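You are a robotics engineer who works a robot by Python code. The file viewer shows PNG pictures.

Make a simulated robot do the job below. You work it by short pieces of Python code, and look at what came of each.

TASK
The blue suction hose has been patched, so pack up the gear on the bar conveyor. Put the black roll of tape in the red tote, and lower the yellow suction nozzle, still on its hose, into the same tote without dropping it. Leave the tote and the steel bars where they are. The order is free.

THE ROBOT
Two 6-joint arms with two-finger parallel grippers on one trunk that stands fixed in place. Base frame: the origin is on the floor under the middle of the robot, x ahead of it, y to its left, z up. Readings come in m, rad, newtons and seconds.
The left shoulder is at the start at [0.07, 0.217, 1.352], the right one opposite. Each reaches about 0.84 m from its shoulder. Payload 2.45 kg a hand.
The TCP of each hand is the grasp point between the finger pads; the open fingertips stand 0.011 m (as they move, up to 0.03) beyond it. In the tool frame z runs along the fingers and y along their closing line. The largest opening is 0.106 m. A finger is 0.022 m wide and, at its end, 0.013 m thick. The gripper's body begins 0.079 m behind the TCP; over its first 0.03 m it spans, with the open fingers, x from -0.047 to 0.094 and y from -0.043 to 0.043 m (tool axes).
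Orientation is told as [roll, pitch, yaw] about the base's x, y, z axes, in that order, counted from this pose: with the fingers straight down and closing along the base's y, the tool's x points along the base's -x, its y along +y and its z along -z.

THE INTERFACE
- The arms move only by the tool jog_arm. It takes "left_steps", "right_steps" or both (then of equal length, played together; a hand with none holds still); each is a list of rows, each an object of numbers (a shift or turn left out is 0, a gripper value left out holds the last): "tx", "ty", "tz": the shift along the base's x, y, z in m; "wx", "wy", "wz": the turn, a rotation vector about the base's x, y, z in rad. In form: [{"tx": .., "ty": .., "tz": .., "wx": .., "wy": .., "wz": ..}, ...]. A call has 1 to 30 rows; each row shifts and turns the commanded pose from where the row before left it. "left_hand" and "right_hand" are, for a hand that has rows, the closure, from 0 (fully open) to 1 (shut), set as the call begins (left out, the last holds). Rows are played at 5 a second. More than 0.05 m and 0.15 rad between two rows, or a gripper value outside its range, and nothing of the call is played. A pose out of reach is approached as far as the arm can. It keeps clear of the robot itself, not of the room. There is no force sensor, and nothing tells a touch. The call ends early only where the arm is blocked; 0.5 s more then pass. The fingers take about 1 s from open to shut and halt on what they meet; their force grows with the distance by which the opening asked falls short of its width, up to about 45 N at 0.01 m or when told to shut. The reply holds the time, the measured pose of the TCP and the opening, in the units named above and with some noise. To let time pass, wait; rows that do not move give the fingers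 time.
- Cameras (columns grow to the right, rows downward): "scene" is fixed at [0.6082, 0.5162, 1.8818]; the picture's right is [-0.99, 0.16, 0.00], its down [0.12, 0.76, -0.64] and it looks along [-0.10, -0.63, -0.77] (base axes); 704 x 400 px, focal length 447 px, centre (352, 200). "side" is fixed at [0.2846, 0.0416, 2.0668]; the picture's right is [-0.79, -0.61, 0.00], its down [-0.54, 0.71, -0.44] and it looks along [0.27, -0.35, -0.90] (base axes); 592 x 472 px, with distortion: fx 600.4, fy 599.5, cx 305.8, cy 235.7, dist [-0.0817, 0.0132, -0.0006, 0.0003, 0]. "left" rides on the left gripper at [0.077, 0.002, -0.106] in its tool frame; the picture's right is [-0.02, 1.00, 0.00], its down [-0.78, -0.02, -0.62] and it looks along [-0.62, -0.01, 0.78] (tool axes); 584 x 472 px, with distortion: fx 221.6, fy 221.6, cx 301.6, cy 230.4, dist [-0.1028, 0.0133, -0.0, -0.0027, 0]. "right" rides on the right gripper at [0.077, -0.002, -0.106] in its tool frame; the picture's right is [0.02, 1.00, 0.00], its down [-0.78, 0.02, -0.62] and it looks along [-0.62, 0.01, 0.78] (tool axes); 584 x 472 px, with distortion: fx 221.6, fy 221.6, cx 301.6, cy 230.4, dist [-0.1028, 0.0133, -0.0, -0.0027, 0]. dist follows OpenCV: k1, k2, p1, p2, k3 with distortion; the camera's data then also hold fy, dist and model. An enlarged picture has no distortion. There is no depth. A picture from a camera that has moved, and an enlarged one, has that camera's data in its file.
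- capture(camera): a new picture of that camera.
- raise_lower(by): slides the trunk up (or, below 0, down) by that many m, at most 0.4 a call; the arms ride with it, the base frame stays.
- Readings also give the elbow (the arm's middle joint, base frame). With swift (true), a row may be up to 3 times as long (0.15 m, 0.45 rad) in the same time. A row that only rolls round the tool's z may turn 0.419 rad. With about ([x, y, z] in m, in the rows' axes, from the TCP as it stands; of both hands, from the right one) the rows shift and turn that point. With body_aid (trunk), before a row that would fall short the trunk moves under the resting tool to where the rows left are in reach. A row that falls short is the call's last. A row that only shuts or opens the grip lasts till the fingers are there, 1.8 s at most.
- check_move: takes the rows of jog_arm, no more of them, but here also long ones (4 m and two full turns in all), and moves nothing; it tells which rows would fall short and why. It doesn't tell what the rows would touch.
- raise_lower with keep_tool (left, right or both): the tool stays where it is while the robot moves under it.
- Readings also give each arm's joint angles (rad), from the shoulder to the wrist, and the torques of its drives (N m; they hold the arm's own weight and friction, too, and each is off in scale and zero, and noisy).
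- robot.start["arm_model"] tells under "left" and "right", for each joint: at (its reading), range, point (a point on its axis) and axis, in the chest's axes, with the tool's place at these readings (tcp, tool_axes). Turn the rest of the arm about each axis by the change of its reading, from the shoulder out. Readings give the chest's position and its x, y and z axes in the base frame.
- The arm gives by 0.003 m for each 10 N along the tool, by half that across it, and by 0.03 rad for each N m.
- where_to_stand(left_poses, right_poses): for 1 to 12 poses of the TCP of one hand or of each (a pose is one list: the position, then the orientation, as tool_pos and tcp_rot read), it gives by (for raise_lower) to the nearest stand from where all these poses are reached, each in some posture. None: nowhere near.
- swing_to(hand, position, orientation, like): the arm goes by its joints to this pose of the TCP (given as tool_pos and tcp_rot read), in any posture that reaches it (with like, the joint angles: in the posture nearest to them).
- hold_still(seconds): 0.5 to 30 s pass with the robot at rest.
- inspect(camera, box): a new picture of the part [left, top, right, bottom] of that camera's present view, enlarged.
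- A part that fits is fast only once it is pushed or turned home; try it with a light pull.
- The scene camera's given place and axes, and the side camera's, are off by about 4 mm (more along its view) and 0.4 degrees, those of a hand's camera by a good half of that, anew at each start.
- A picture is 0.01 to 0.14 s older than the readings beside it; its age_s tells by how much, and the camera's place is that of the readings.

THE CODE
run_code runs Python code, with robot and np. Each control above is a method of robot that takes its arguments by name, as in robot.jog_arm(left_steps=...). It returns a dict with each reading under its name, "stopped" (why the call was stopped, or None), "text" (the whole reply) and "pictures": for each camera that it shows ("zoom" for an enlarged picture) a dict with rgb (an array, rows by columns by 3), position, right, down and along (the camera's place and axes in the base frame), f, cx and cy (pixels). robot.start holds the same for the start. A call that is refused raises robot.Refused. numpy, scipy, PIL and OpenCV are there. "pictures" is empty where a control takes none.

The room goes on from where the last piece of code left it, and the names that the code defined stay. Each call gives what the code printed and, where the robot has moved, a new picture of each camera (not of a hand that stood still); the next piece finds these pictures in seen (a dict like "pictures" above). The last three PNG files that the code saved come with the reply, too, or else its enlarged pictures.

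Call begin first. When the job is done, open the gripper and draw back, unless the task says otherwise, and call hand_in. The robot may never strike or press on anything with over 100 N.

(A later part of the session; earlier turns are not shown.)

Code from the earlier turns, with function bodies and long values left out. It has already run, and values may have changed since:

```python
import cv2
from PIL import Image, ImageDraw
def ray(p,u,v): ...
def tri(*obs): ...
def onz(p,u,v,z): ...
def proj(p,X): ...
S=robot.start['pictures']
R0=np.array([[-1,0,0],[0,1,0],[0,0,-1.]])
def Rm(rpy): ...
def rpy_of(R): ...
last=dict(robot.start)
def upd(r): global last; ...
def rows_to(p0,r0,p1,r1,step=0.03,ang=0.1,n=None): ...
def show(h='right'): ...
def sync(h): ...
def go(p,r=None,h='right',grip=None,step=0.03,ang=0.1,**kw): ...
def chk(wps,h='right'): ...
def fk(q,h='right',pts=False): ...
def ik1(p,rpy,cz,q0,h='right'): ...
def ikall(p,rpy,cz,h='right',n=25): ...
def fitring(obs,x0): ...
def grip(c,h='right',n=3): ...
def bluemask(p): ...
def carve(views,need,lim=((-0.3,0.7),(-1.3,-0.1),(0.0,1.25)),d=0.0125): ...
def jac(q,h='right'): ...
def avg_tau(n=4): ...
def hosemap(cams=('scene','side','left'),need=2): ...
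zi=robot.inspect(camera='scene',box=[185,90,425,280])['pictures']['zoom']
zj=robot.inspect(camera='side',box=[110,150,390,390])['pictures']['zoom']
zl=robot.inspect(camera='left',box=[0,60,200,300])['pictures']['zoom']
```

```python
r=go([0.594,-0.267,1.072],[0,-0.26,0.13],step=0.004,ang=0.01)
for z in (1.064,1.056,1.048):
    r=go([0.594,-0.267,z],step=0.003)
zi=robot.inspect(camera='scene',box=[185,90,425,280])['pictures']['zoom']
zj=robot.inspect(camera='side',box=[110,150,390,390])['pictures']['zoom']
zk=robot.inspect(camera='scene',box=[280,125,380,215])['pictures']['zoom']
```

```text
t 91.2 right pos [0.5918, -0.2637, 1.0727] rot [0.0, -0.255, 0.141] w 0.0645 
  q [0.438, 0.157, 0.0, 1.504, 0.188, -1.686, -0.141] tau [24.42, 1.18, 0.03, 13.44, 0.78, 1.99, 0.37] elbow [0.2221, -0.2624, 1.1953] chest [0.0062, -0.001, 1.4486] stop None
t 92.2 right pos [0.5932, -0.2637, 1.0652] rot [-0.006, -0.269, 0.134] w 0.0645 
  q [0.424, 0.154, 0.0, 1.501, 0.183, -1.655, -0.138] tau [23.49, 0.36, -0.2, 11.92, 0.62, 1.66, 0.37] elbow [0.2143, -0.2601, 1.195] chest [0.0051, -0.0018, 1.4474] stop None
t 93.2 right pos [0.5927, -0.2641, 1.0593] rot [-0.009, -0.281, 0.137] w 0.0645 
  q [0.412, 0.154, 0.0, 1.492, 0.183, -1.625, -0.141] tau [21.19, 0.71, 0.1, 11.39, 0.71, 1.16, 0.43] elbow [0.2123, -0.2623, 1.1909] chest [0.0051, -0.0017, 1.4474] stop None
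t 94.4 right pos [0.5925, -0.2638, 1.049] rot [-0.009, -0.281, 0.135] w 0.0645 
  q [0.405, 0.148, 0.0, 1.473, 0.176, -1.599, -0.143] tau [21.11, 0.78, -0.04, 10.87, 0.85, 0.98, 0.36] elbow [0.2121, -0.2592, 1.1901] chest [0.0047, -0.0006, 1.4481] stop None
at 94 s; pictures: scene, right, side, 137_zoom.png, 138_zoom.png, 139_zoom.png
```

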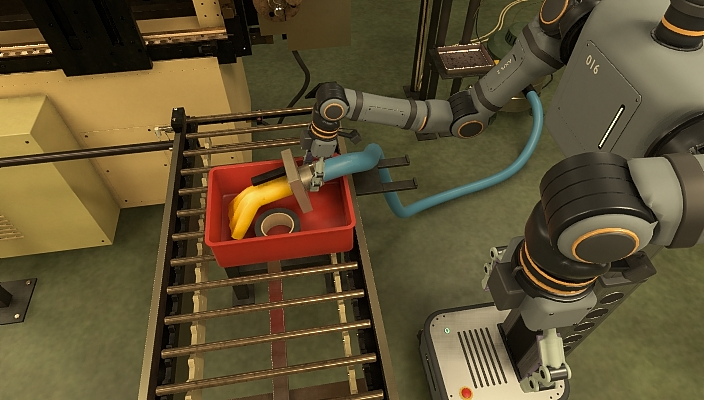

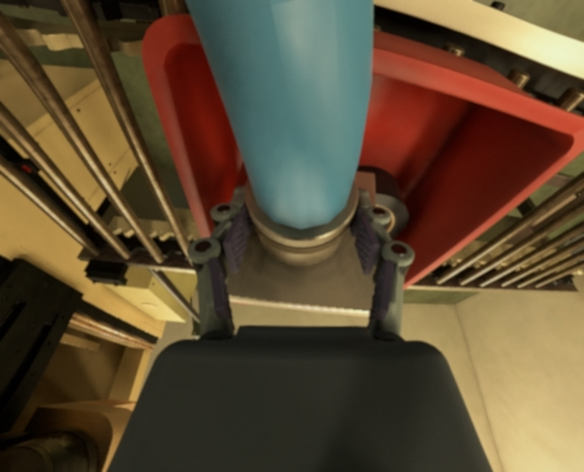

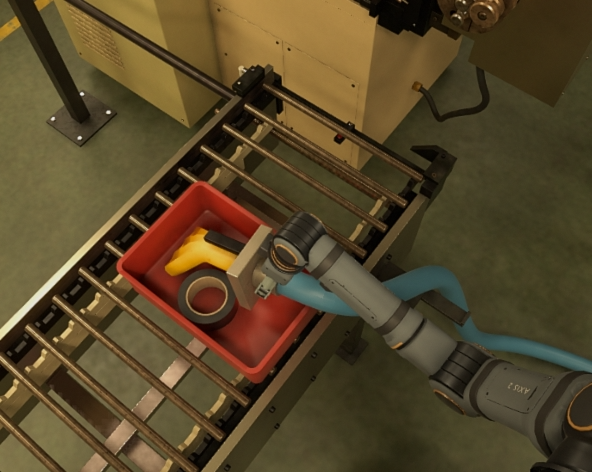

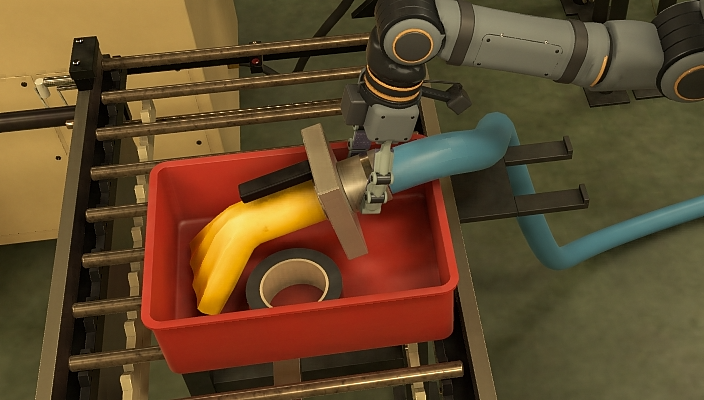

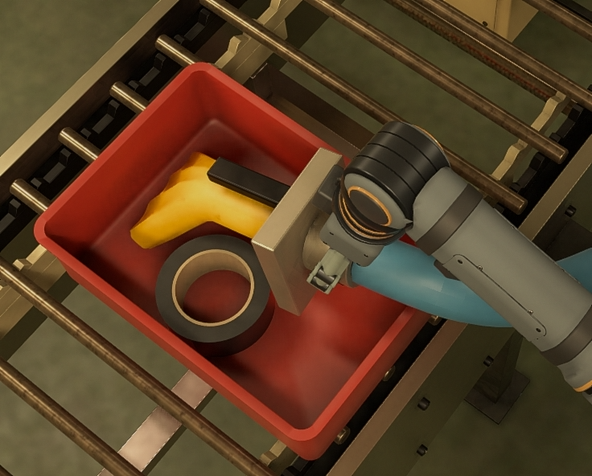

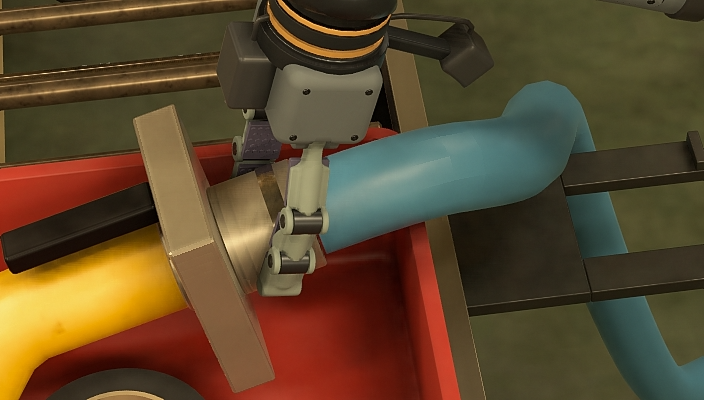

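```python
x,z,pit=0.594,1.048,-0.26
for i in range(4):
    z-=0.007;pit-=0.02;x-=0.001
    r=go([x,-0.267,z],[0,pit,0.13],step=0.003)
    if last['right_joint torques'][0]<17.5: break
zi=robot.inspect(camera='scene',box=[185,90,425,280])['pictures']['zoom']
zj=robot.inspect(camera='side',box=[110,150,390,390])['pictures']['zoom']
zk=robot.inspect(camera='scene',box=[280,125,380,215])['pictures']['zoom']
```

```text
t 95.3 right pos [0.5914, -0.2635, 1.0476] rot [-0.019, -0.289, 0.141] w 0.0645 
  q [0.396, 0.148, 0.0, 1.477, 0.169, -1.581, -0.148] tau [12.79, -1.36, -0.07, 6.95, 1.27, 0.39, 0.48] elbow [0.2104, -0.2584, 1.1899] chest [0.0033, 0.0008, 1.4485] stop None
at 95 s; pictures: scene, side, 142_zoom.png, 143_zoom.png, 144_zoom.png
```

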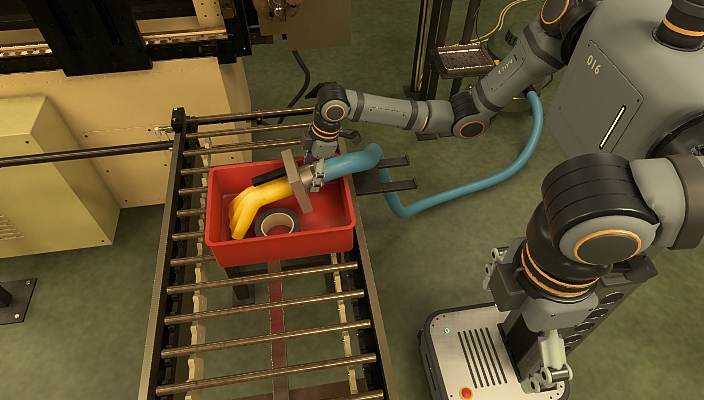

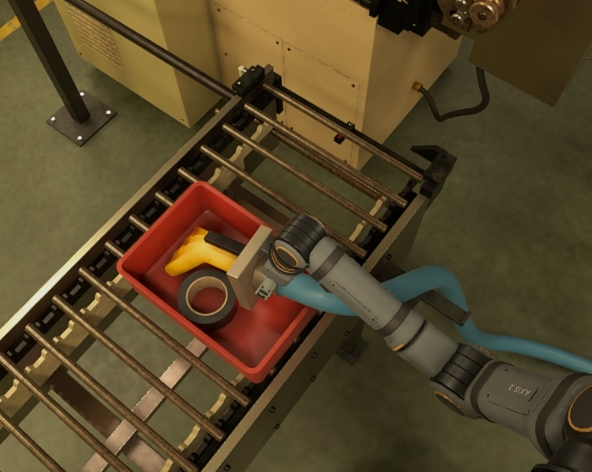

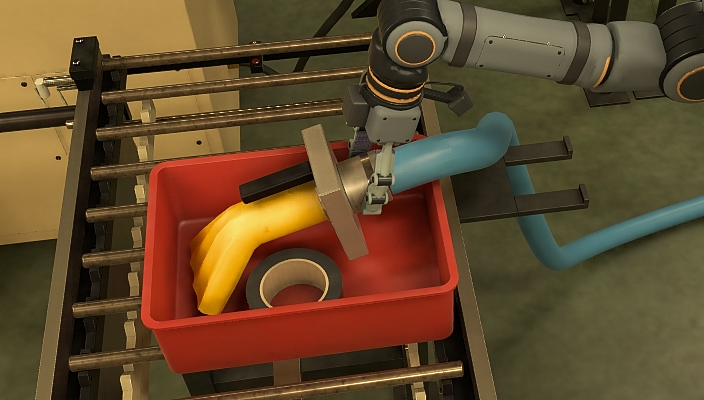

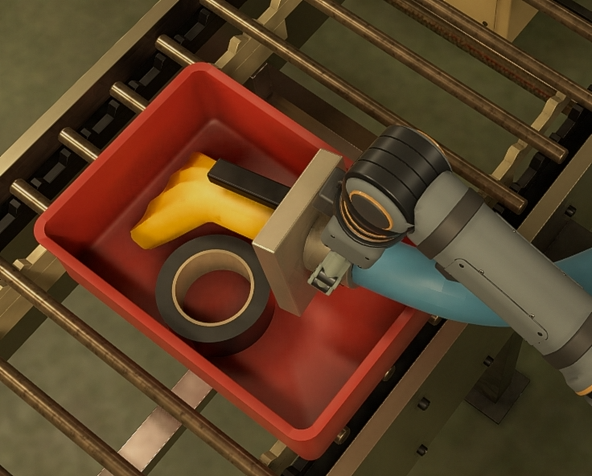

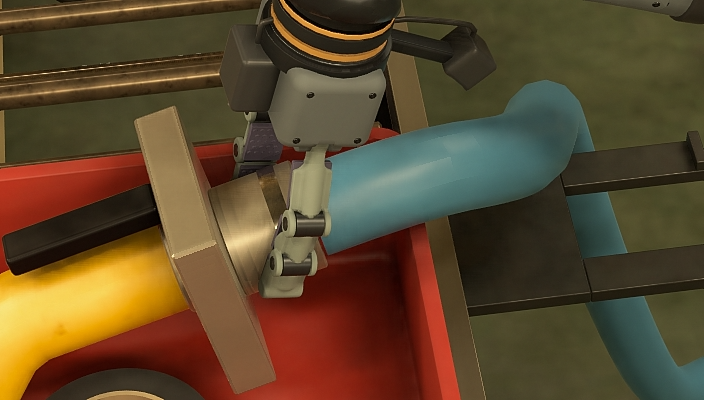

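```python
r=go([0.593,-0.267,1.052],[0,-0.27,0.13],step=0.003)
zi=robot.inspect(camera='side',box=[140,215,240,300])['pictures']['zoom']
zj=robot.inspect(camera='scene',box=[205,165,305,255])['pictures']['zoom']
zk=robot.inspect(camera='left',box=[20,150,140,270])['pictures']['zoom']
```

```text
t 96.6 right pos [0.5918, -0.2632, 1.0488] rot [-0.011, -0.282, 0.14] w 0.0645 
  q [0.394, 0.15, 0.0, 1.491, 0.178, -1.6, -0.147] tau [21.52, 0.29, -0.06, 11.93, 1.0, 0.86, 0.44] elbow [0.2123, -0.2638, 1.1896] chest [0.0067, -0.0023, 1.4499] stop None
at 97 s; pictures: scene, side, 147_zoom.png, 148_zoom.png, 149_zoom.png
```

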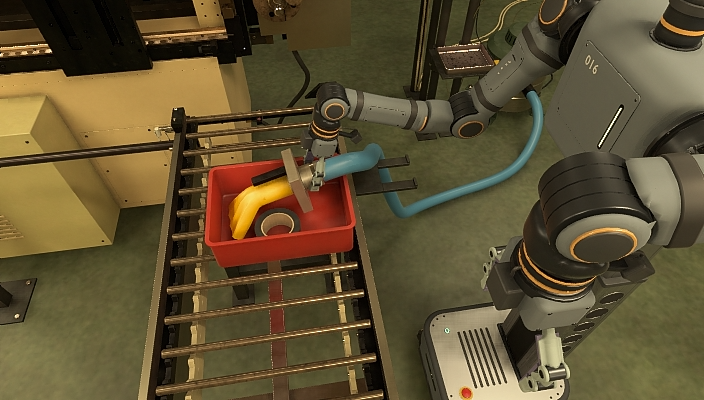

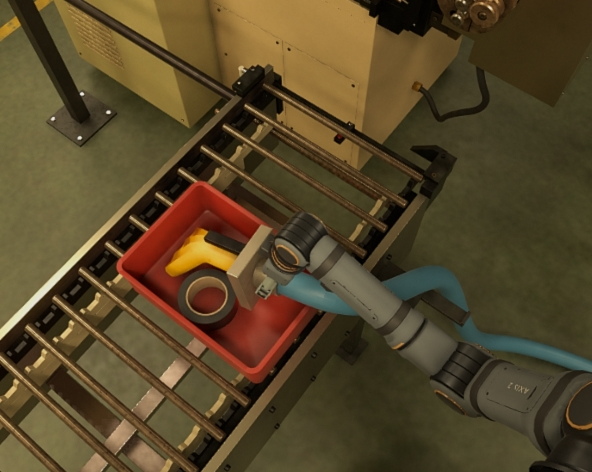

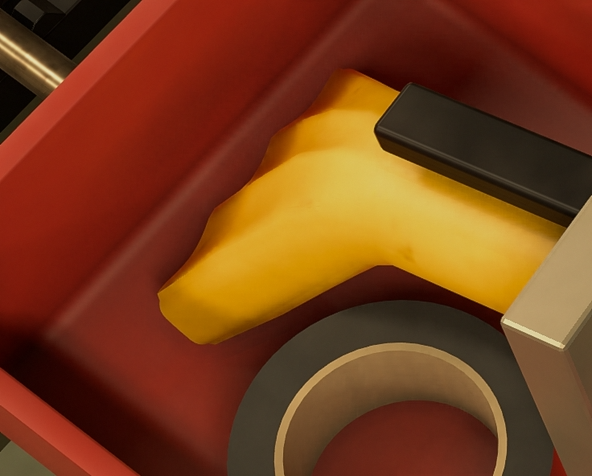

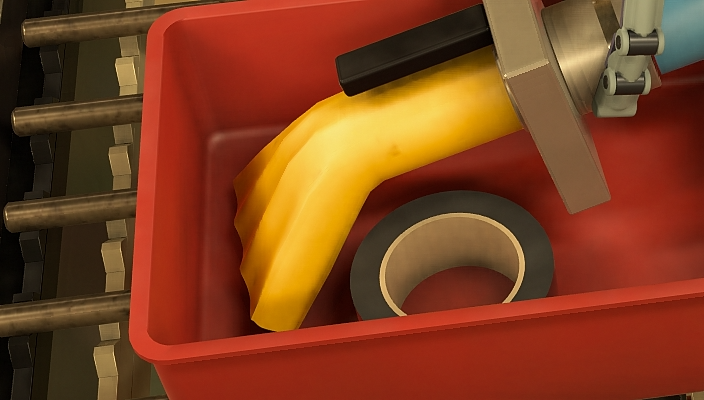

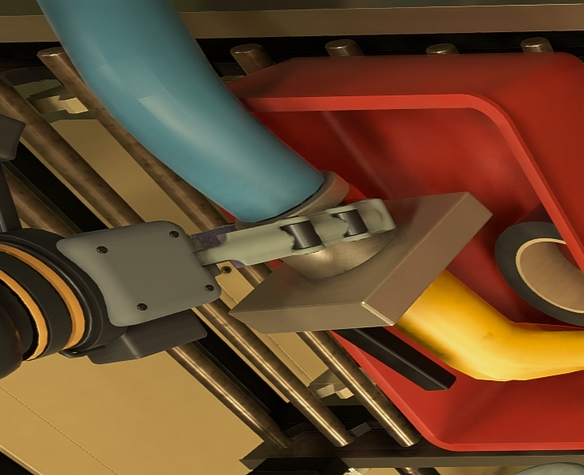

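```python
print('tip -y top',tri((zi,345,69),(zj,234,181)))
print('tip +y top',tri((zi,159,293),(zj,251,318)),'bottom',tri((zi,205,344),(zj,290,331)))
print('floor corner',tri((zi,400,-8),(zj,210,134)), onz(zi,230,140,0.938), onz(zj,204,250,0.938))
print('flange',tri((zi,502,320),(zj,504,79)),tri((zi,563,348),(zj,549,62)))
```

```text
tip -y top (array([ 0.8145, -0.2791,  0.9477]), [0.0014, 0.0014])
tip +y top (array([ 0.8011, -0.1669,  0.9595]), [0.0012, 0.0012]) bottom (array([ 0.7818, -0.1656,  0.9436]), [0.0018, 0.0018])
floor corner (array([ 0.8268, -0.3202,  0.9429]), [0.0057, 0.0057]) [ 0.8319 -0.2324  0.938 ] [ 0.8347 -0.2379  0.938 ]
flange (array([ 0.6425, -0.1987,  1.0993]), [0.0002, 0.0002]) (array([ 0.6183, -0.2012,  1.106 ]), [0.0007, 0.0007])
at 97 s; pictures: none, as the robot has not moved
```

```python
r=go([0.594,-0.268,1.056],[0,-0.275,0.13],step=0.003)
r=go([0.604,-0.271,1.056],[0,-0.28,0.135],step=0.002)
z=1.056
for i in range(7):
    z-=0.003
    r=go([0.604,-0.271,z],step=0.003)
    if last['right_joint torques'][0]<18.5: break
zi=robot.inspect(camera='scene',box=[185,90,425,280])['pictures']['zoom']
zj=robot.inspect(camera='side',box=[110,150,390,390])['pictures']['zoom']
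zk=robot.inspect(camera='left',box=[0,60,200,300])['pictures']['zoom']
```

```text
t 97.6 right pos [0.5899, -0.2656, 1.0526] rot [-0.007, -0.27, 0.139] w 0.0645 
  q [0.405, 0.157, 0.0, 1.485, 0.183, -1.62, -0.147] tau [24.65, 0.24, -0.12, 12.72, 0.75, 1.88, 0.51] elbow [0.2129, -0.2612, 1.1887] chest [0.0069, -0.0027, 1.4499] stop None
t 99.2 right pos [0.6011, -0.2693, 1.0527] rot [-0.004, -0.267, 0.145] w 0.0645 
  q [0.443, 0.161, 0.0, 1.429, 0.192, -1.606, -0.161] tau [26.6, 0.58, 0.01, 13.74, 1.19, 2.7, 0.47] elbow [0.223, -0.2614, 1.1974] chest [0.0052, -0.0021, 1.4486] stop None
t 99.7 right pos [0.6001, -0.2711, 1.0517] rot [-0.006, -0.274, 0.145] w 0.0645 
  q [0.44, 0.161, 0.0, 1.431, 0.19, -1.599, -0.161] tau [23.94, -0.31, -0.11, 12.33, 0.95, 2.31, 0.44] elbow [0.2219, -0.2635, 1.1958] chest [0.0047, -0.0019, 1.4492] stop None
t 100.2 right pos [0.6007, -0.2688, 1.0511] rot [-0.01, -0.28, 0.146] w 0.0645 
  q [0.438, 0.159, 0.0, 1.429, 0.187, -1.588, -0.161] tau [20.92, -0.66, 0.04, 10.72, 0.97, 1.84, 0.44] elbow [0.2185, -0.265, 1.1959] chest [0.0039, -0.0, 1.4486] stop None
t 100.8 right pos [0.6006, -0.2682, 1.0498] rot [-0.012, -0.283, 0.145] w 0.0645 
  q [0.436, 0.155, 0.0, 1.428, 0.182, -1.581, -0.162] tau [18.77, -1.02, -0.03, 9.09, 1.05, 1.63, 0.44] elbow [0.2206, -0.264, 1.1948] chest [0.0033, -0.0001, 1.4479] stop None
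t 101.3 right pos [0.6011, -0.2685, 1.05] rot [-0.016, -0.287, 0.148] w 0.0645 
  q [0.435, 0.154, 0.0, 1.424, 0.178, -1.574, -0.164] tau [16.5, -0.54, -0.16, 7.7, 1.28, 1.48, 0.49] elbow [0.2211, -0.2593, 1.1956] chest [0.001, -0.0005, 1.4488] stop None
at 101 s; pictures: scene, right, side, 157_zoom.png, 158_zoom.png, 159_zoom.png
```

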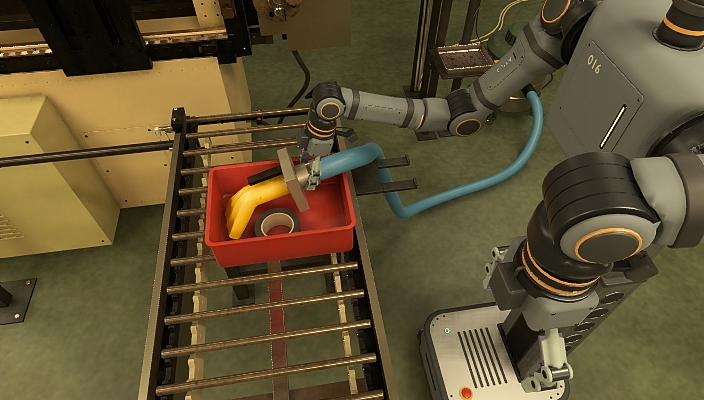

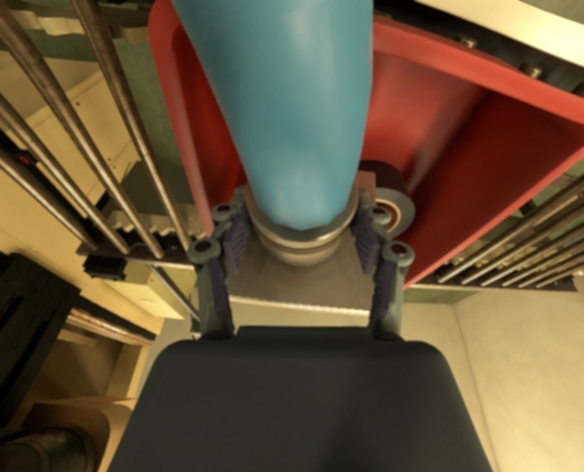

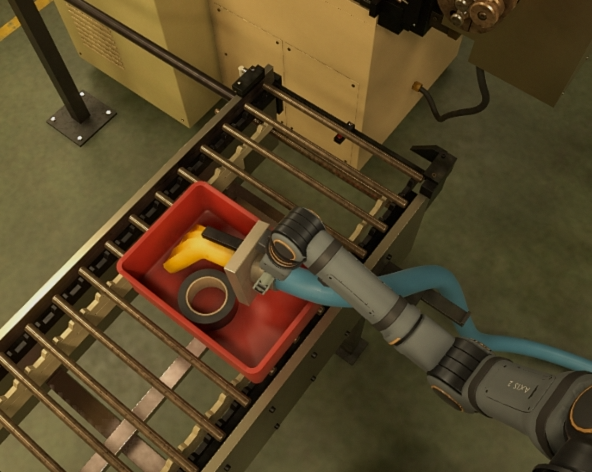

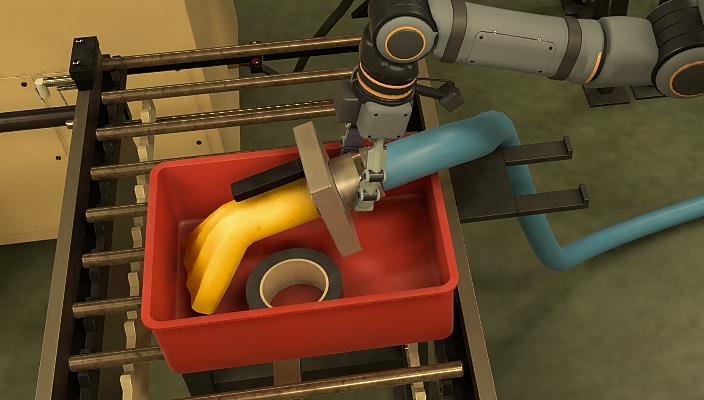

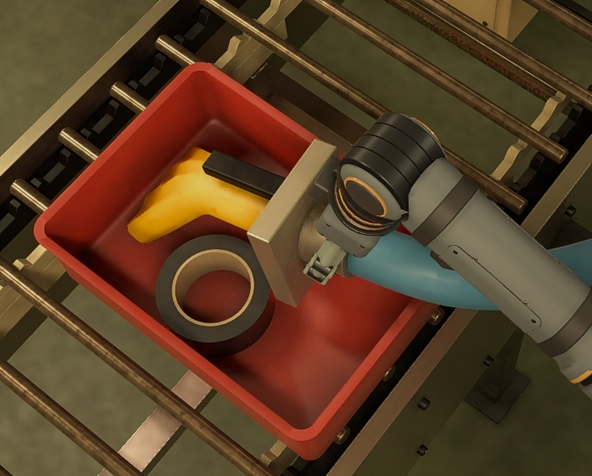

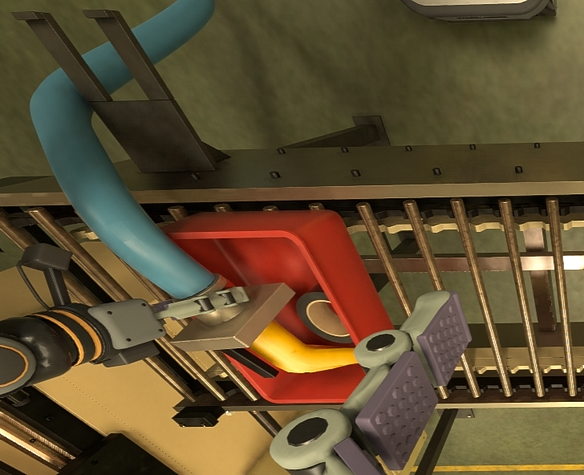

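```python
zz=robot.inspect(camera='right',box=[150,130,300,300])['pictures']['zoom']
P=seen['right'];T=Rm(last['right_tcp_rot'])@R0;p0=np.array(last['right_tool_pos'])
for nm,(u,v) in dict(knuckle=(203,247),kn_out=(189,252),joint=(222,210),j_out=(211,214),tip=(238,190),knuckleR=(400,249)).items():
    o,d=ray(P,u,v);n=T[:,0];s=(0.013-(o-p0)@n)/(d@n);X=o+s*d
    print(nm,'tool',((X-p0)@T).round(3),'base',X.round(3))
for z in (1.025,1.03):
    print('rim -y outer',onz(P,160,70,z),onz(P,197,210,z),'inner',onz(P,172,60,z),onz(P,210,205,z),'near rim',onz(P,400,25,z),onz(P,400,45,z))
print('flange',tri((zi,311,122),(zj,336,147)),tri((zi,330,186),(zj,269,240)),tri((zi,361,251),(zj,295,307)))
```

```text
knuckle tool [ 0.013 -0.041 -0.039] base [ 0.584 -0.312  1.084]
kn_out tool [ 0.013 -0.046 -0.042] base [ 0.584 -0.317  1.087]
joint tool [ 0.013 -0.041 -0.01 ] base [ 0.592 -0.311  1.057]
j_out tool [ 0.013 -0.046 -0.014] base [ 0.591 -0.316  1.06 ]
tip tool [ 0.013 -0.037  0.012] base [ 0.597 -0.307  1.036]
knuckleR tool [ 0.013  0.043 -0.038] base [ 0.572 -0.229  1.082]
rim -y outer [ 0.5395 -0.3402  1.025 ] [ 0.6353 -0.3424  1.025 ] inner [ 0.5349 -0.3338  1.025 ] [ 0.6276 -0.3314  1.025 ] near rim [ 0.5081 -0.2461  1.025 ] [ 0.5143 -0.2432  1.025 ]
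rim -y outer [ 0.5375 -0.3375  1.03  ] [ 0.6288 -0.3396  1.03  ] inner [ 0.5331 -0.3314  1.03  ] [ 0.6215 -0.3291  1.03  ] near rim [ 0.5077 -0.2479  1.03  ] [ 0.5136 -0.2451  1.03  ]
flange (array([ 0.6432, -0.3187,  1.0984]), [0.0001, 0.0001]) (array([ 0.6294, -0.2077,  1.1032]), [0.0009, 0.0009]) (array([ 0.6036, -0.1981,  0.9928]), [0.0008, 0.0008])
at 101 s; pictures: 161_zoom.png
```

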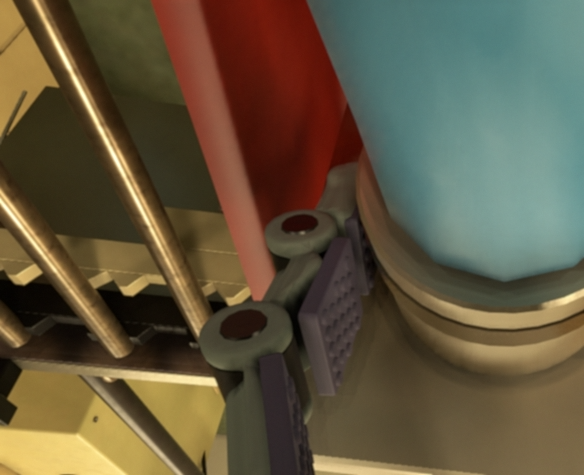

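```python
r=go([0.603,-0.271,1.047],step=0.003)
for c in (0.44,0.40,0.365,0.32):
    r=grip(c,n=4)
upd(robot.hold_still(seconds=1.5));show()
zi=robot.inspect(camera='scene',box=[185,90,425,280])['pictures']['zoom']
zj=robot.inspect(camera='side',box=[110,150,390,390])['pictures']['zoom']
zk=robot.inspect(camera='right',box=[150,100,450,340])['pictures']['zoom']
```

```text
t 102.0 right pos [0.6013, -0.269, 1.0503] rot [-0.013, -0.286, 0.147] w 0.0645 
  q [0.433, 0.157, 0.0, 1.433, 0.185, -1.58, -0.162] tau [17.87, 0.03, -0.11, 9.08, 1.09, 1.25, 0.51] elbow [0.2195, -0.2619, 1.1926] chest [0.0043, -0.0014, 1.4495] stop None
t 103.0 right pos [0.6005, -0.2699, 1.0511] rot [-0.013, -0.292, 0.149] w 0.0645 
  q [0.428, 0.159, 0.0, 1.436, 0.187, -1.574, -0.164] tau [18.13, 0.03, -0.09, 9.2, 1.05, 1.16, 0.43] elbow [0.2191, -0.2655, 1.1929] chest [0.0042, -0.0011, 1.4496] stop None
t 104.0 right pos [0.6013, -0.2676, 1.0491] rot [-0.003, -0.281, 0.15] w 0.065 
  q [0.436, 0.159, 0.0, 1.421, 0.195, -1.58, -0.166] tau [18.35, 1.28, -0.02, 8.9, 0.32, 1.4, 0.34] elbow [0.2211, -0.2654, 1.1955] chest [0.0025, 0.0003, 1.4481] stop None
t 105.9 right pos [0.6022, -0.2697, 1.0465] rot [0.005, -0.281, 0.132] w 0.0678 
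  q [0.442, 0.168, 0.0, 1.408, 0.208, -1.571, -0.152] tau [17.33, 3.28, -0.05, 8.06, -0.28, 0.78, -0.01] elbow [0.2227, -0.2658, 1.1945] chest [0.0021, 0.0015, 1.4496] stop None
t 107.0 right pos [0.6022, -0.2723, 1.0467] rot [0.001, -0.288, 0.13] w 0.0721 
  q [0.433, 0.168, 0.0, 1.419, 0.206, -1.566, -0.152] tau [17.13, 1.39, -0.08, 8.45, 0.07, 0.58, 0.01] elbow [0.2204, -0.2674, 1.1953] chest [0.0044, 0.0005, 1.4501] stop None
t 108.5 right pos [0.6023, -0.2722, 1.0467] rot [0.001, -0.288, 0.13] w 0.0721 
  q [0.433, 0.168, 0.0, 1.419, 0.206, -1.566, -0.152] tau [16.93, 2.09, -0.05, 8.51, 0.05, 0.62, -0.01] elbow [0.2185, -0.2681, 1.1976] chest [0.0044, 0.0005, 1.4501] stop None
at 109 s; pictures: scene, right, side, 168_zoom.png, 169_zoom.png, 170_zoom.png
```

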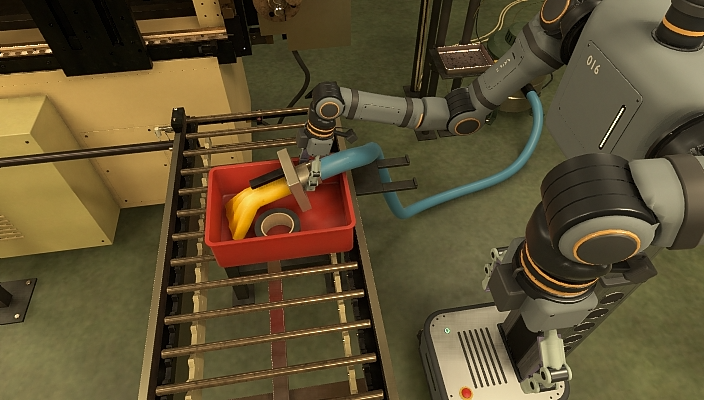

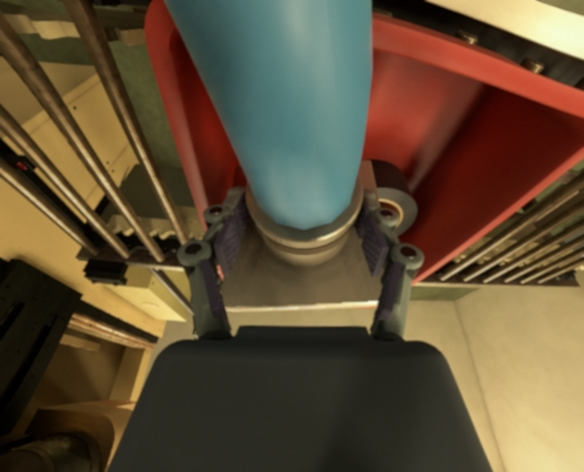

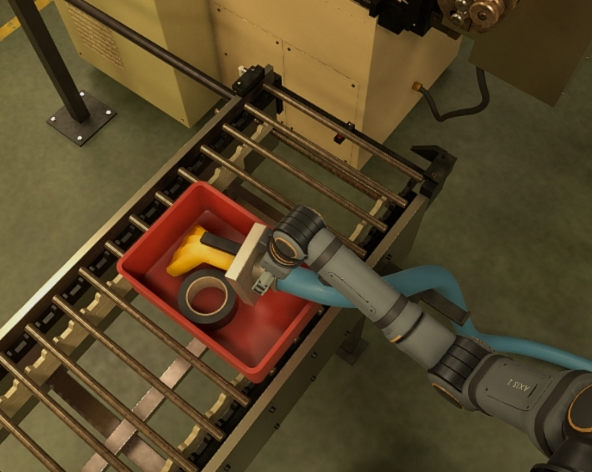

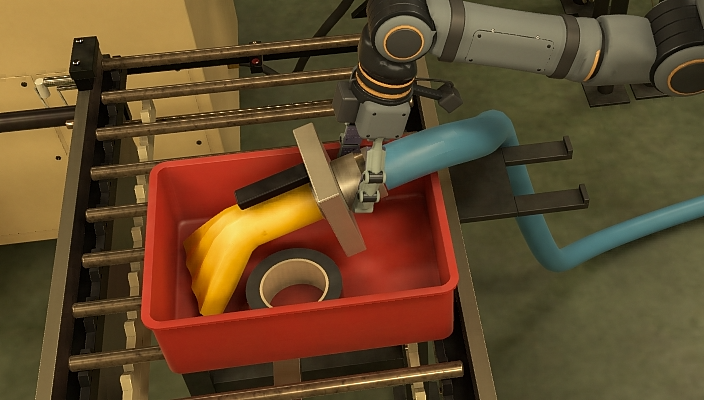

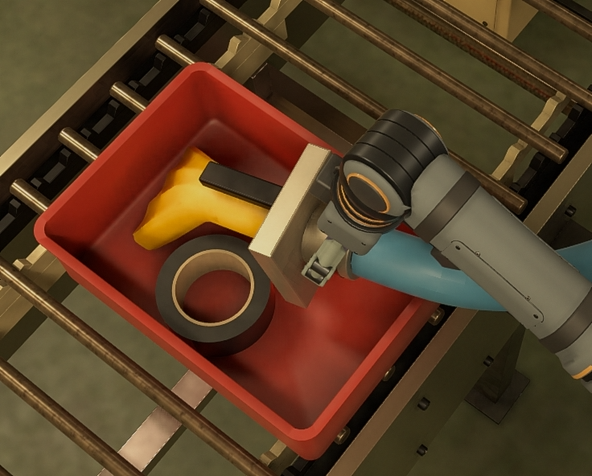

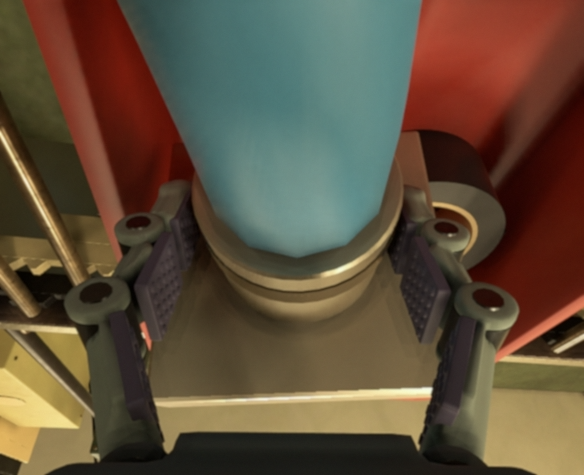

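```python
r=go([0.601,-0.269,1.049],step=0.003,grip=0.2)
r=grip(0.2,n=3)
r=go([0.594,-0.269,1.11],step=0.006)
r=go([0.585,-0.269,1.18],[0,-0.34,0.13],step=0.015)
zi=robot.inspect(camera='scene',box=[185,90,425,280])['pictures']['zoom']
zj=robot.inspect(camera='side',box=[110,150,390,390])['pictures']['zoom']
```

```text
t 109.2 right pos [0.6008, -0.2671, 1.0501] rot [0.001, -0.288, 0.13] w 0.0848 
  q [0.428, 0.164, 0.0, 1.431, 0.201, -1.573, -0.148] tau [16.34, 1.44, -0.05, 8.59, -0.02, 0.53, 0.02] elbow [0.2174, -0.2648, 1.193] chest [0.0043, 0.0005, 1.4501] stop None
t 109.8 right pos [0.6008, -0.2669, 1.0499] rot [0.001, -0.288, 0.13] w 0.0848 
  q [0.428, 0.164, 0.0, 1.429, 0.202, -1.573, -0.148] tau [17.16, 1.95, -0.06, 8.58, 0.06, 0.6, -0.01] elbow [0.2174, -0.2648, 1.193] chest [0.0044, 0.0005, 1.4501] stop None
t 112.5 right pos [0.5926, -0.2691, 1.1081] rot [0.001, -0.288, 0.13] w 0.0848 
  q [0.461, 0.188, 0.0, 1.573, 0.229, -1.745, -0.119] tau [16.89, 2.34, -0.06, 8.36, 0.09, 0.55, 0.01] elbow [0.229, -0.274, 1.2017] chest [0.0043, 0.0005, 1.4501] stop None
t 113.9 right pos [0.5833, -0.2683, 1.1786] rot [0.001, -0.342, 0.131] w 0.0848 
  q [0.504, 0.225, 0.0, 1.735, 0.283, -1.89, -0.07] tau [16.99, 2.61, -0.21, 7.48, 0.1, 0.61, 0.03] elbow [0.2368, -0.2827, 1.2079] chest [0.0042, 0.0005, 1.4501] stop None
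at 114 s; pictures: scene, right, side, 176_zoom.png, 177_zoom.png
```

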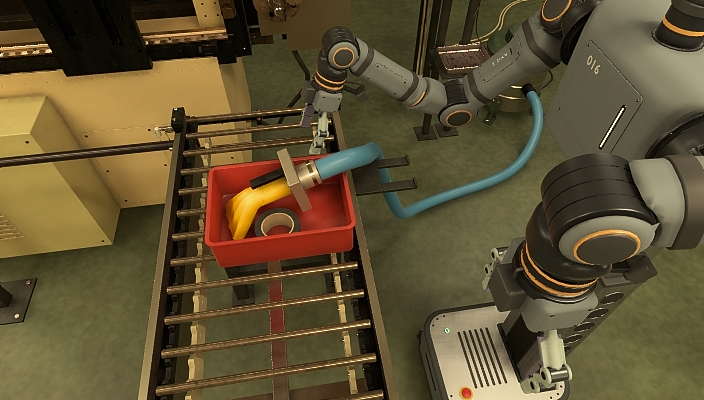

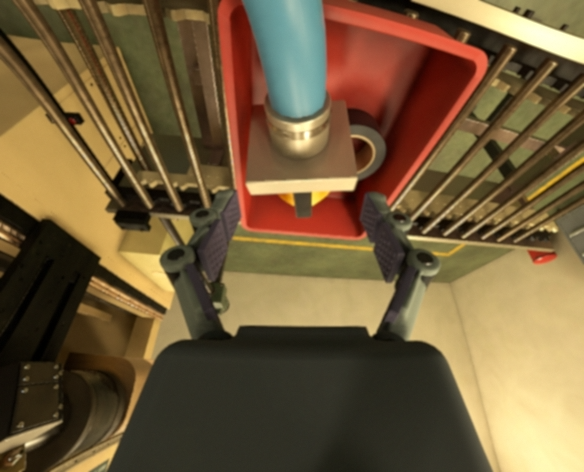

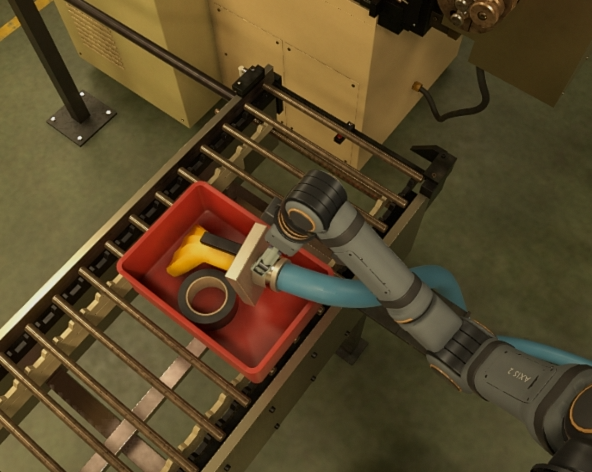

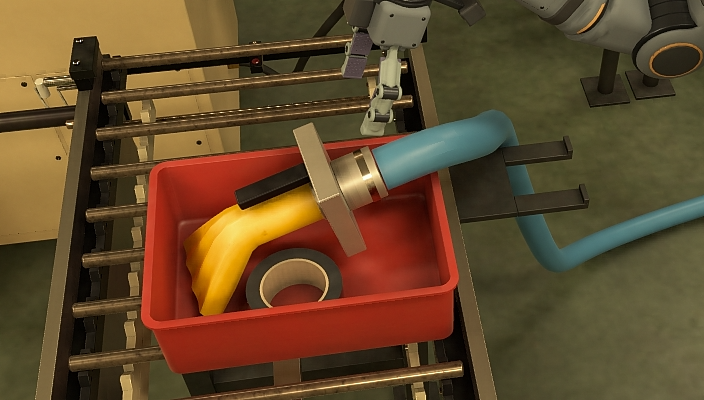

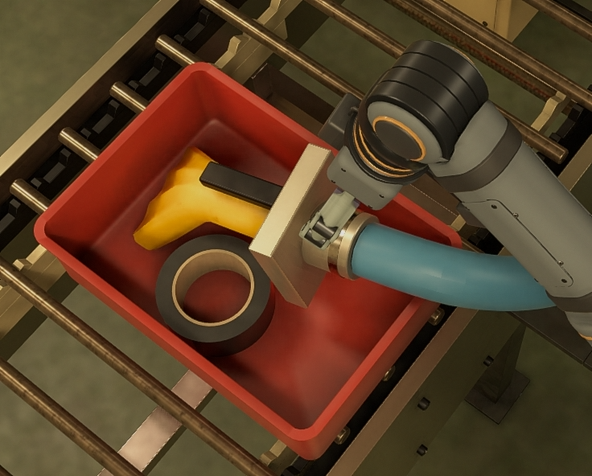

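```python
chk([([0.57,-0.46,1.30],[0,-0.55,0.1])])
r=go([0.57,-0.46,1.30],[0,-0.55,0.1],grip=0.0,step=0.025)
b0=robot.inspect(camera='side',box=[110,150,470,400])['pictures']['zoom']
upd(robot.hold_still(seconds=20))
b1=robot.inspect(camera='side',box=[110,150,470,400])['pictures']['zoom']
d=np.abs(cv2.GaussianBlur(b0['rgb'].astype(np.float32),(5,5),0)-cv2.GaussianBlur(b1['rgb'].astype(np.float32),(5,5),0)).max(2)
print('pixels changed over 20 s',(d>20).sum(),d.max())
s1=robot.capture(camera='side')['pictures']['side'];c1=robot.capture(camera='scene')['pictures']['scene']
Image.fromarray(b1['rgb']).save('final.png')
Image.fromarray(np.clip(3*np.abs(s1['rgb'].astype(int)-S['side']['rgb']),0,255).astype(np.uint8)).save('d_side.png')
Image.fromarray(np.clip(3*np.abs(c1['rgb'].astype(int)-S['scene']['rgb']),0,255).astype(np.uint8)).save('d_scene.png')
```

```text
every row is in reach
t 117.0 right pos [0.5684, -0.4591, 1.2972] rot [0.001, -0.556, 0.093] w 0.1059 
  q [0.49, 1.035, 0.0, 1.676, 1.082, -1.557, 0.009] tau [13.33, 10.56, 0.18, 4.95, -0.04, 1.0, 0.02] elbow [0.1688, -0.4711, 1.3252] chest [0.0044, 0.0, 1.448] stop None
pixels changed over 20 s 39 28.632812
at 137 s; pictures: scene, right, side, final.png, d_side.png, d_scene.png
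```

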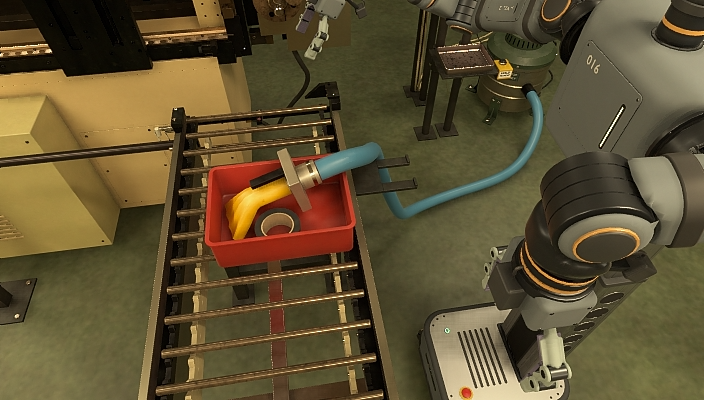

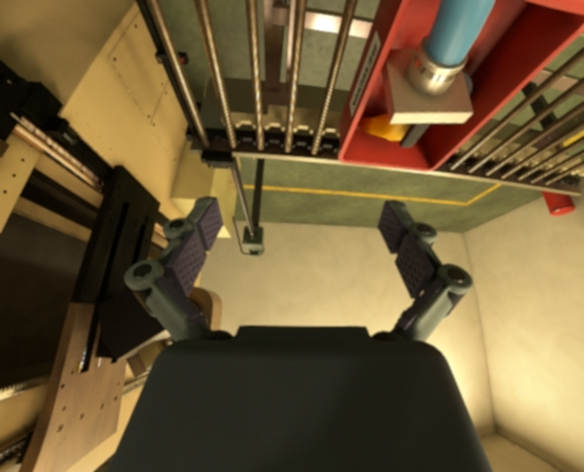

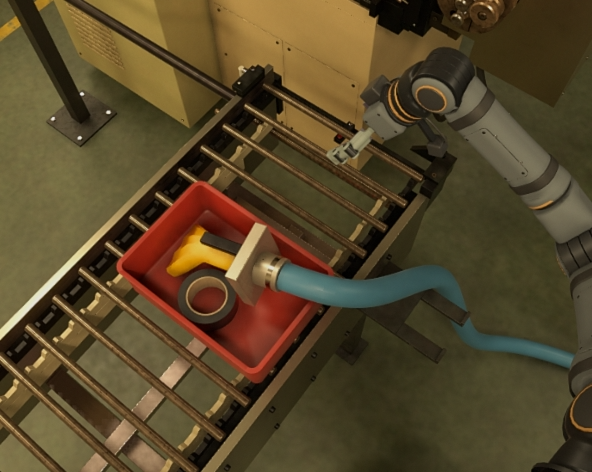

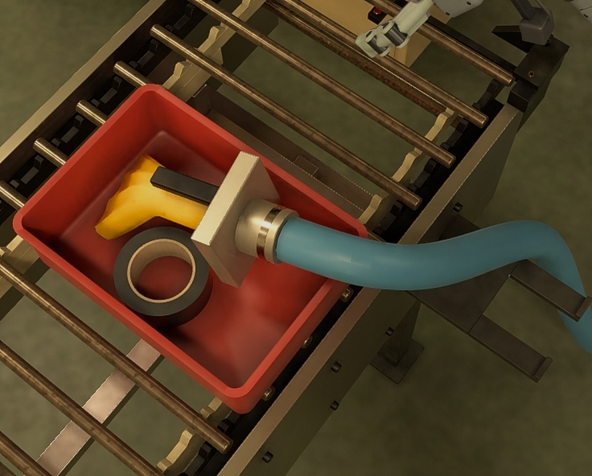

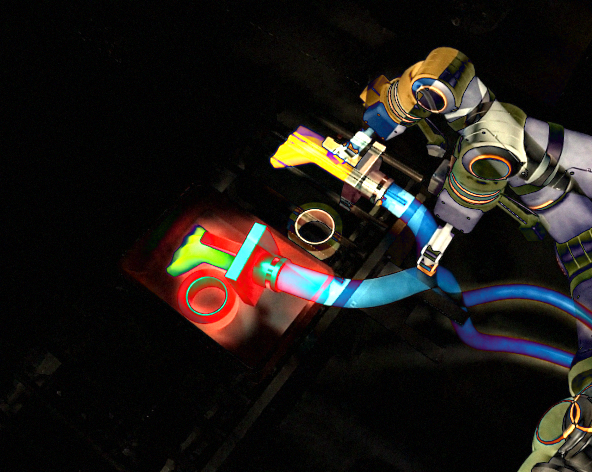

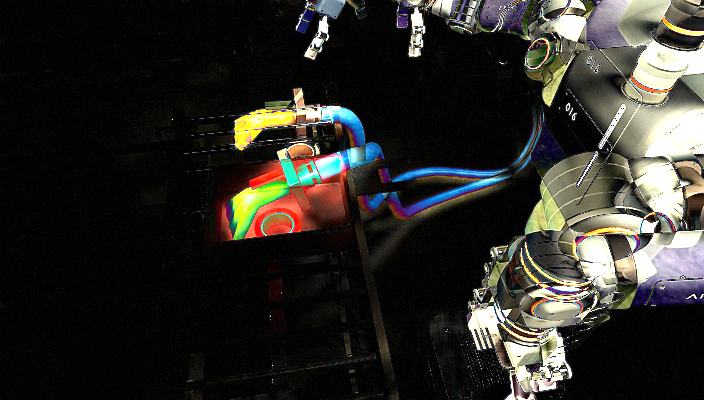

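```python
ys,xs=np.nonzero(d>20);print('changed at',xs.min(),xs.max(),ys.min(),ys.max())
e0=robot.inspect(camera='scene',box=[205,130,425,260])['pictures']['zoom']
upd(robot.hold_still(seconds=30))
e1=robot.inspect(camera='scene',box=[205,130,425,260])['pictures']['zoom']
b2=robot.inspect(camera='side',box=[110,150,470,400])['pictures']['zoom']
def ycent(p):
    h=cv2.cvtColor(np.ascontiguousarray(p['rgb']),cv2.COLOR_RGB2HSV);m=(h[...,0]>14)&(h[...,0]<32)&(h[...,1]>190)&(h[...,2]>130)
    y,x=np.nonzero(m);return len(x),x.mean().round(2),y.mean().round(2)
print([ycent(p) for p in (b0,b1,b2)],[ycent(p) for p in (e0,e1)])
d2=np.abs(cv2.GaussianBlur(e0['rgb'].astype(np.float32),(5,5),0)-cv2.GaussianBlur(e1['rgb'].astype(np.float32),(5,5),0)).max(2)
print((d2>20).sum(),d2.max())
```

```text
changed at 368 405 21 46
[(3079, np.float64(144.2), np.float64(206.35)), (3130, np.float64(144.75), np.float64(206.37)), (3134, np.float64(144.77), np.float64(206.36))] [(11599, np.float64(161.21), np.float64(237.78)), (11607, np.float64(161.13), np.float64(237.87))]
0 2.1328125
at 167 s; pictures: scene, side, 187_zoom.png, 189_zoom.png, 190_zoom.png
```

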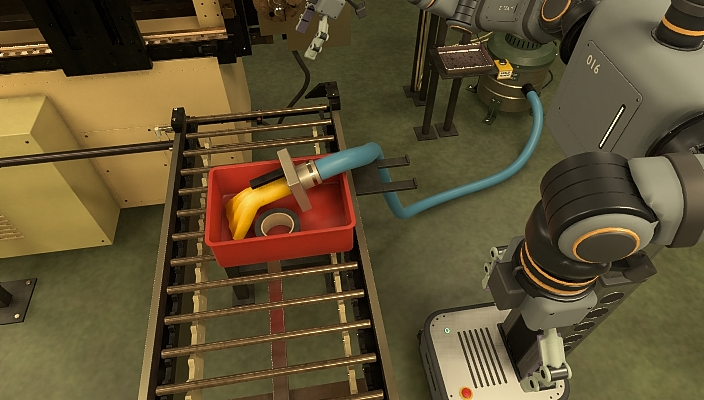

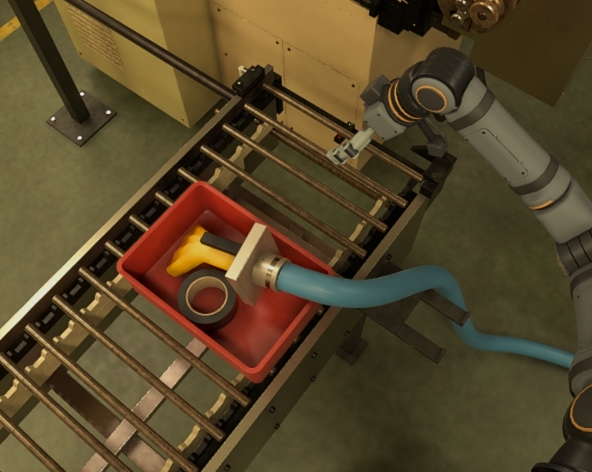

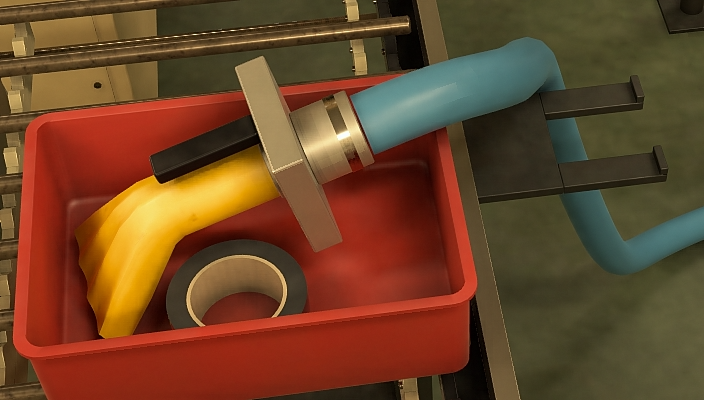

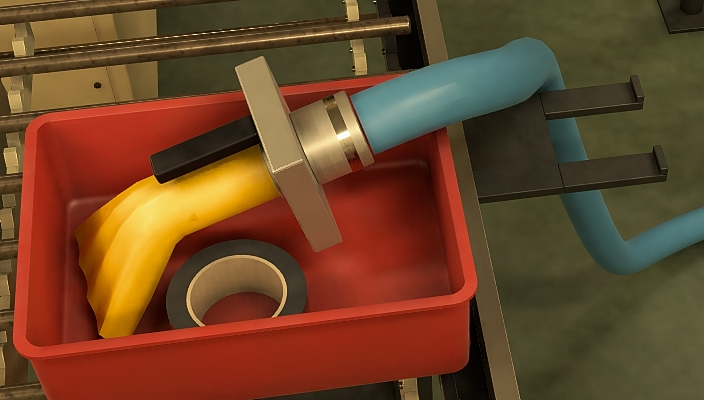

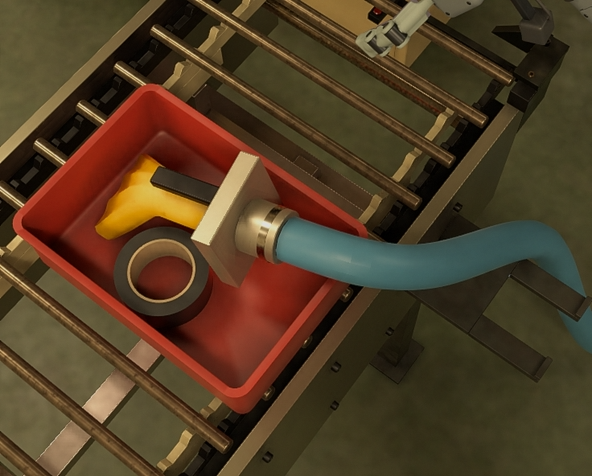

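Request:
hand_in()

```text
Handed in.
```

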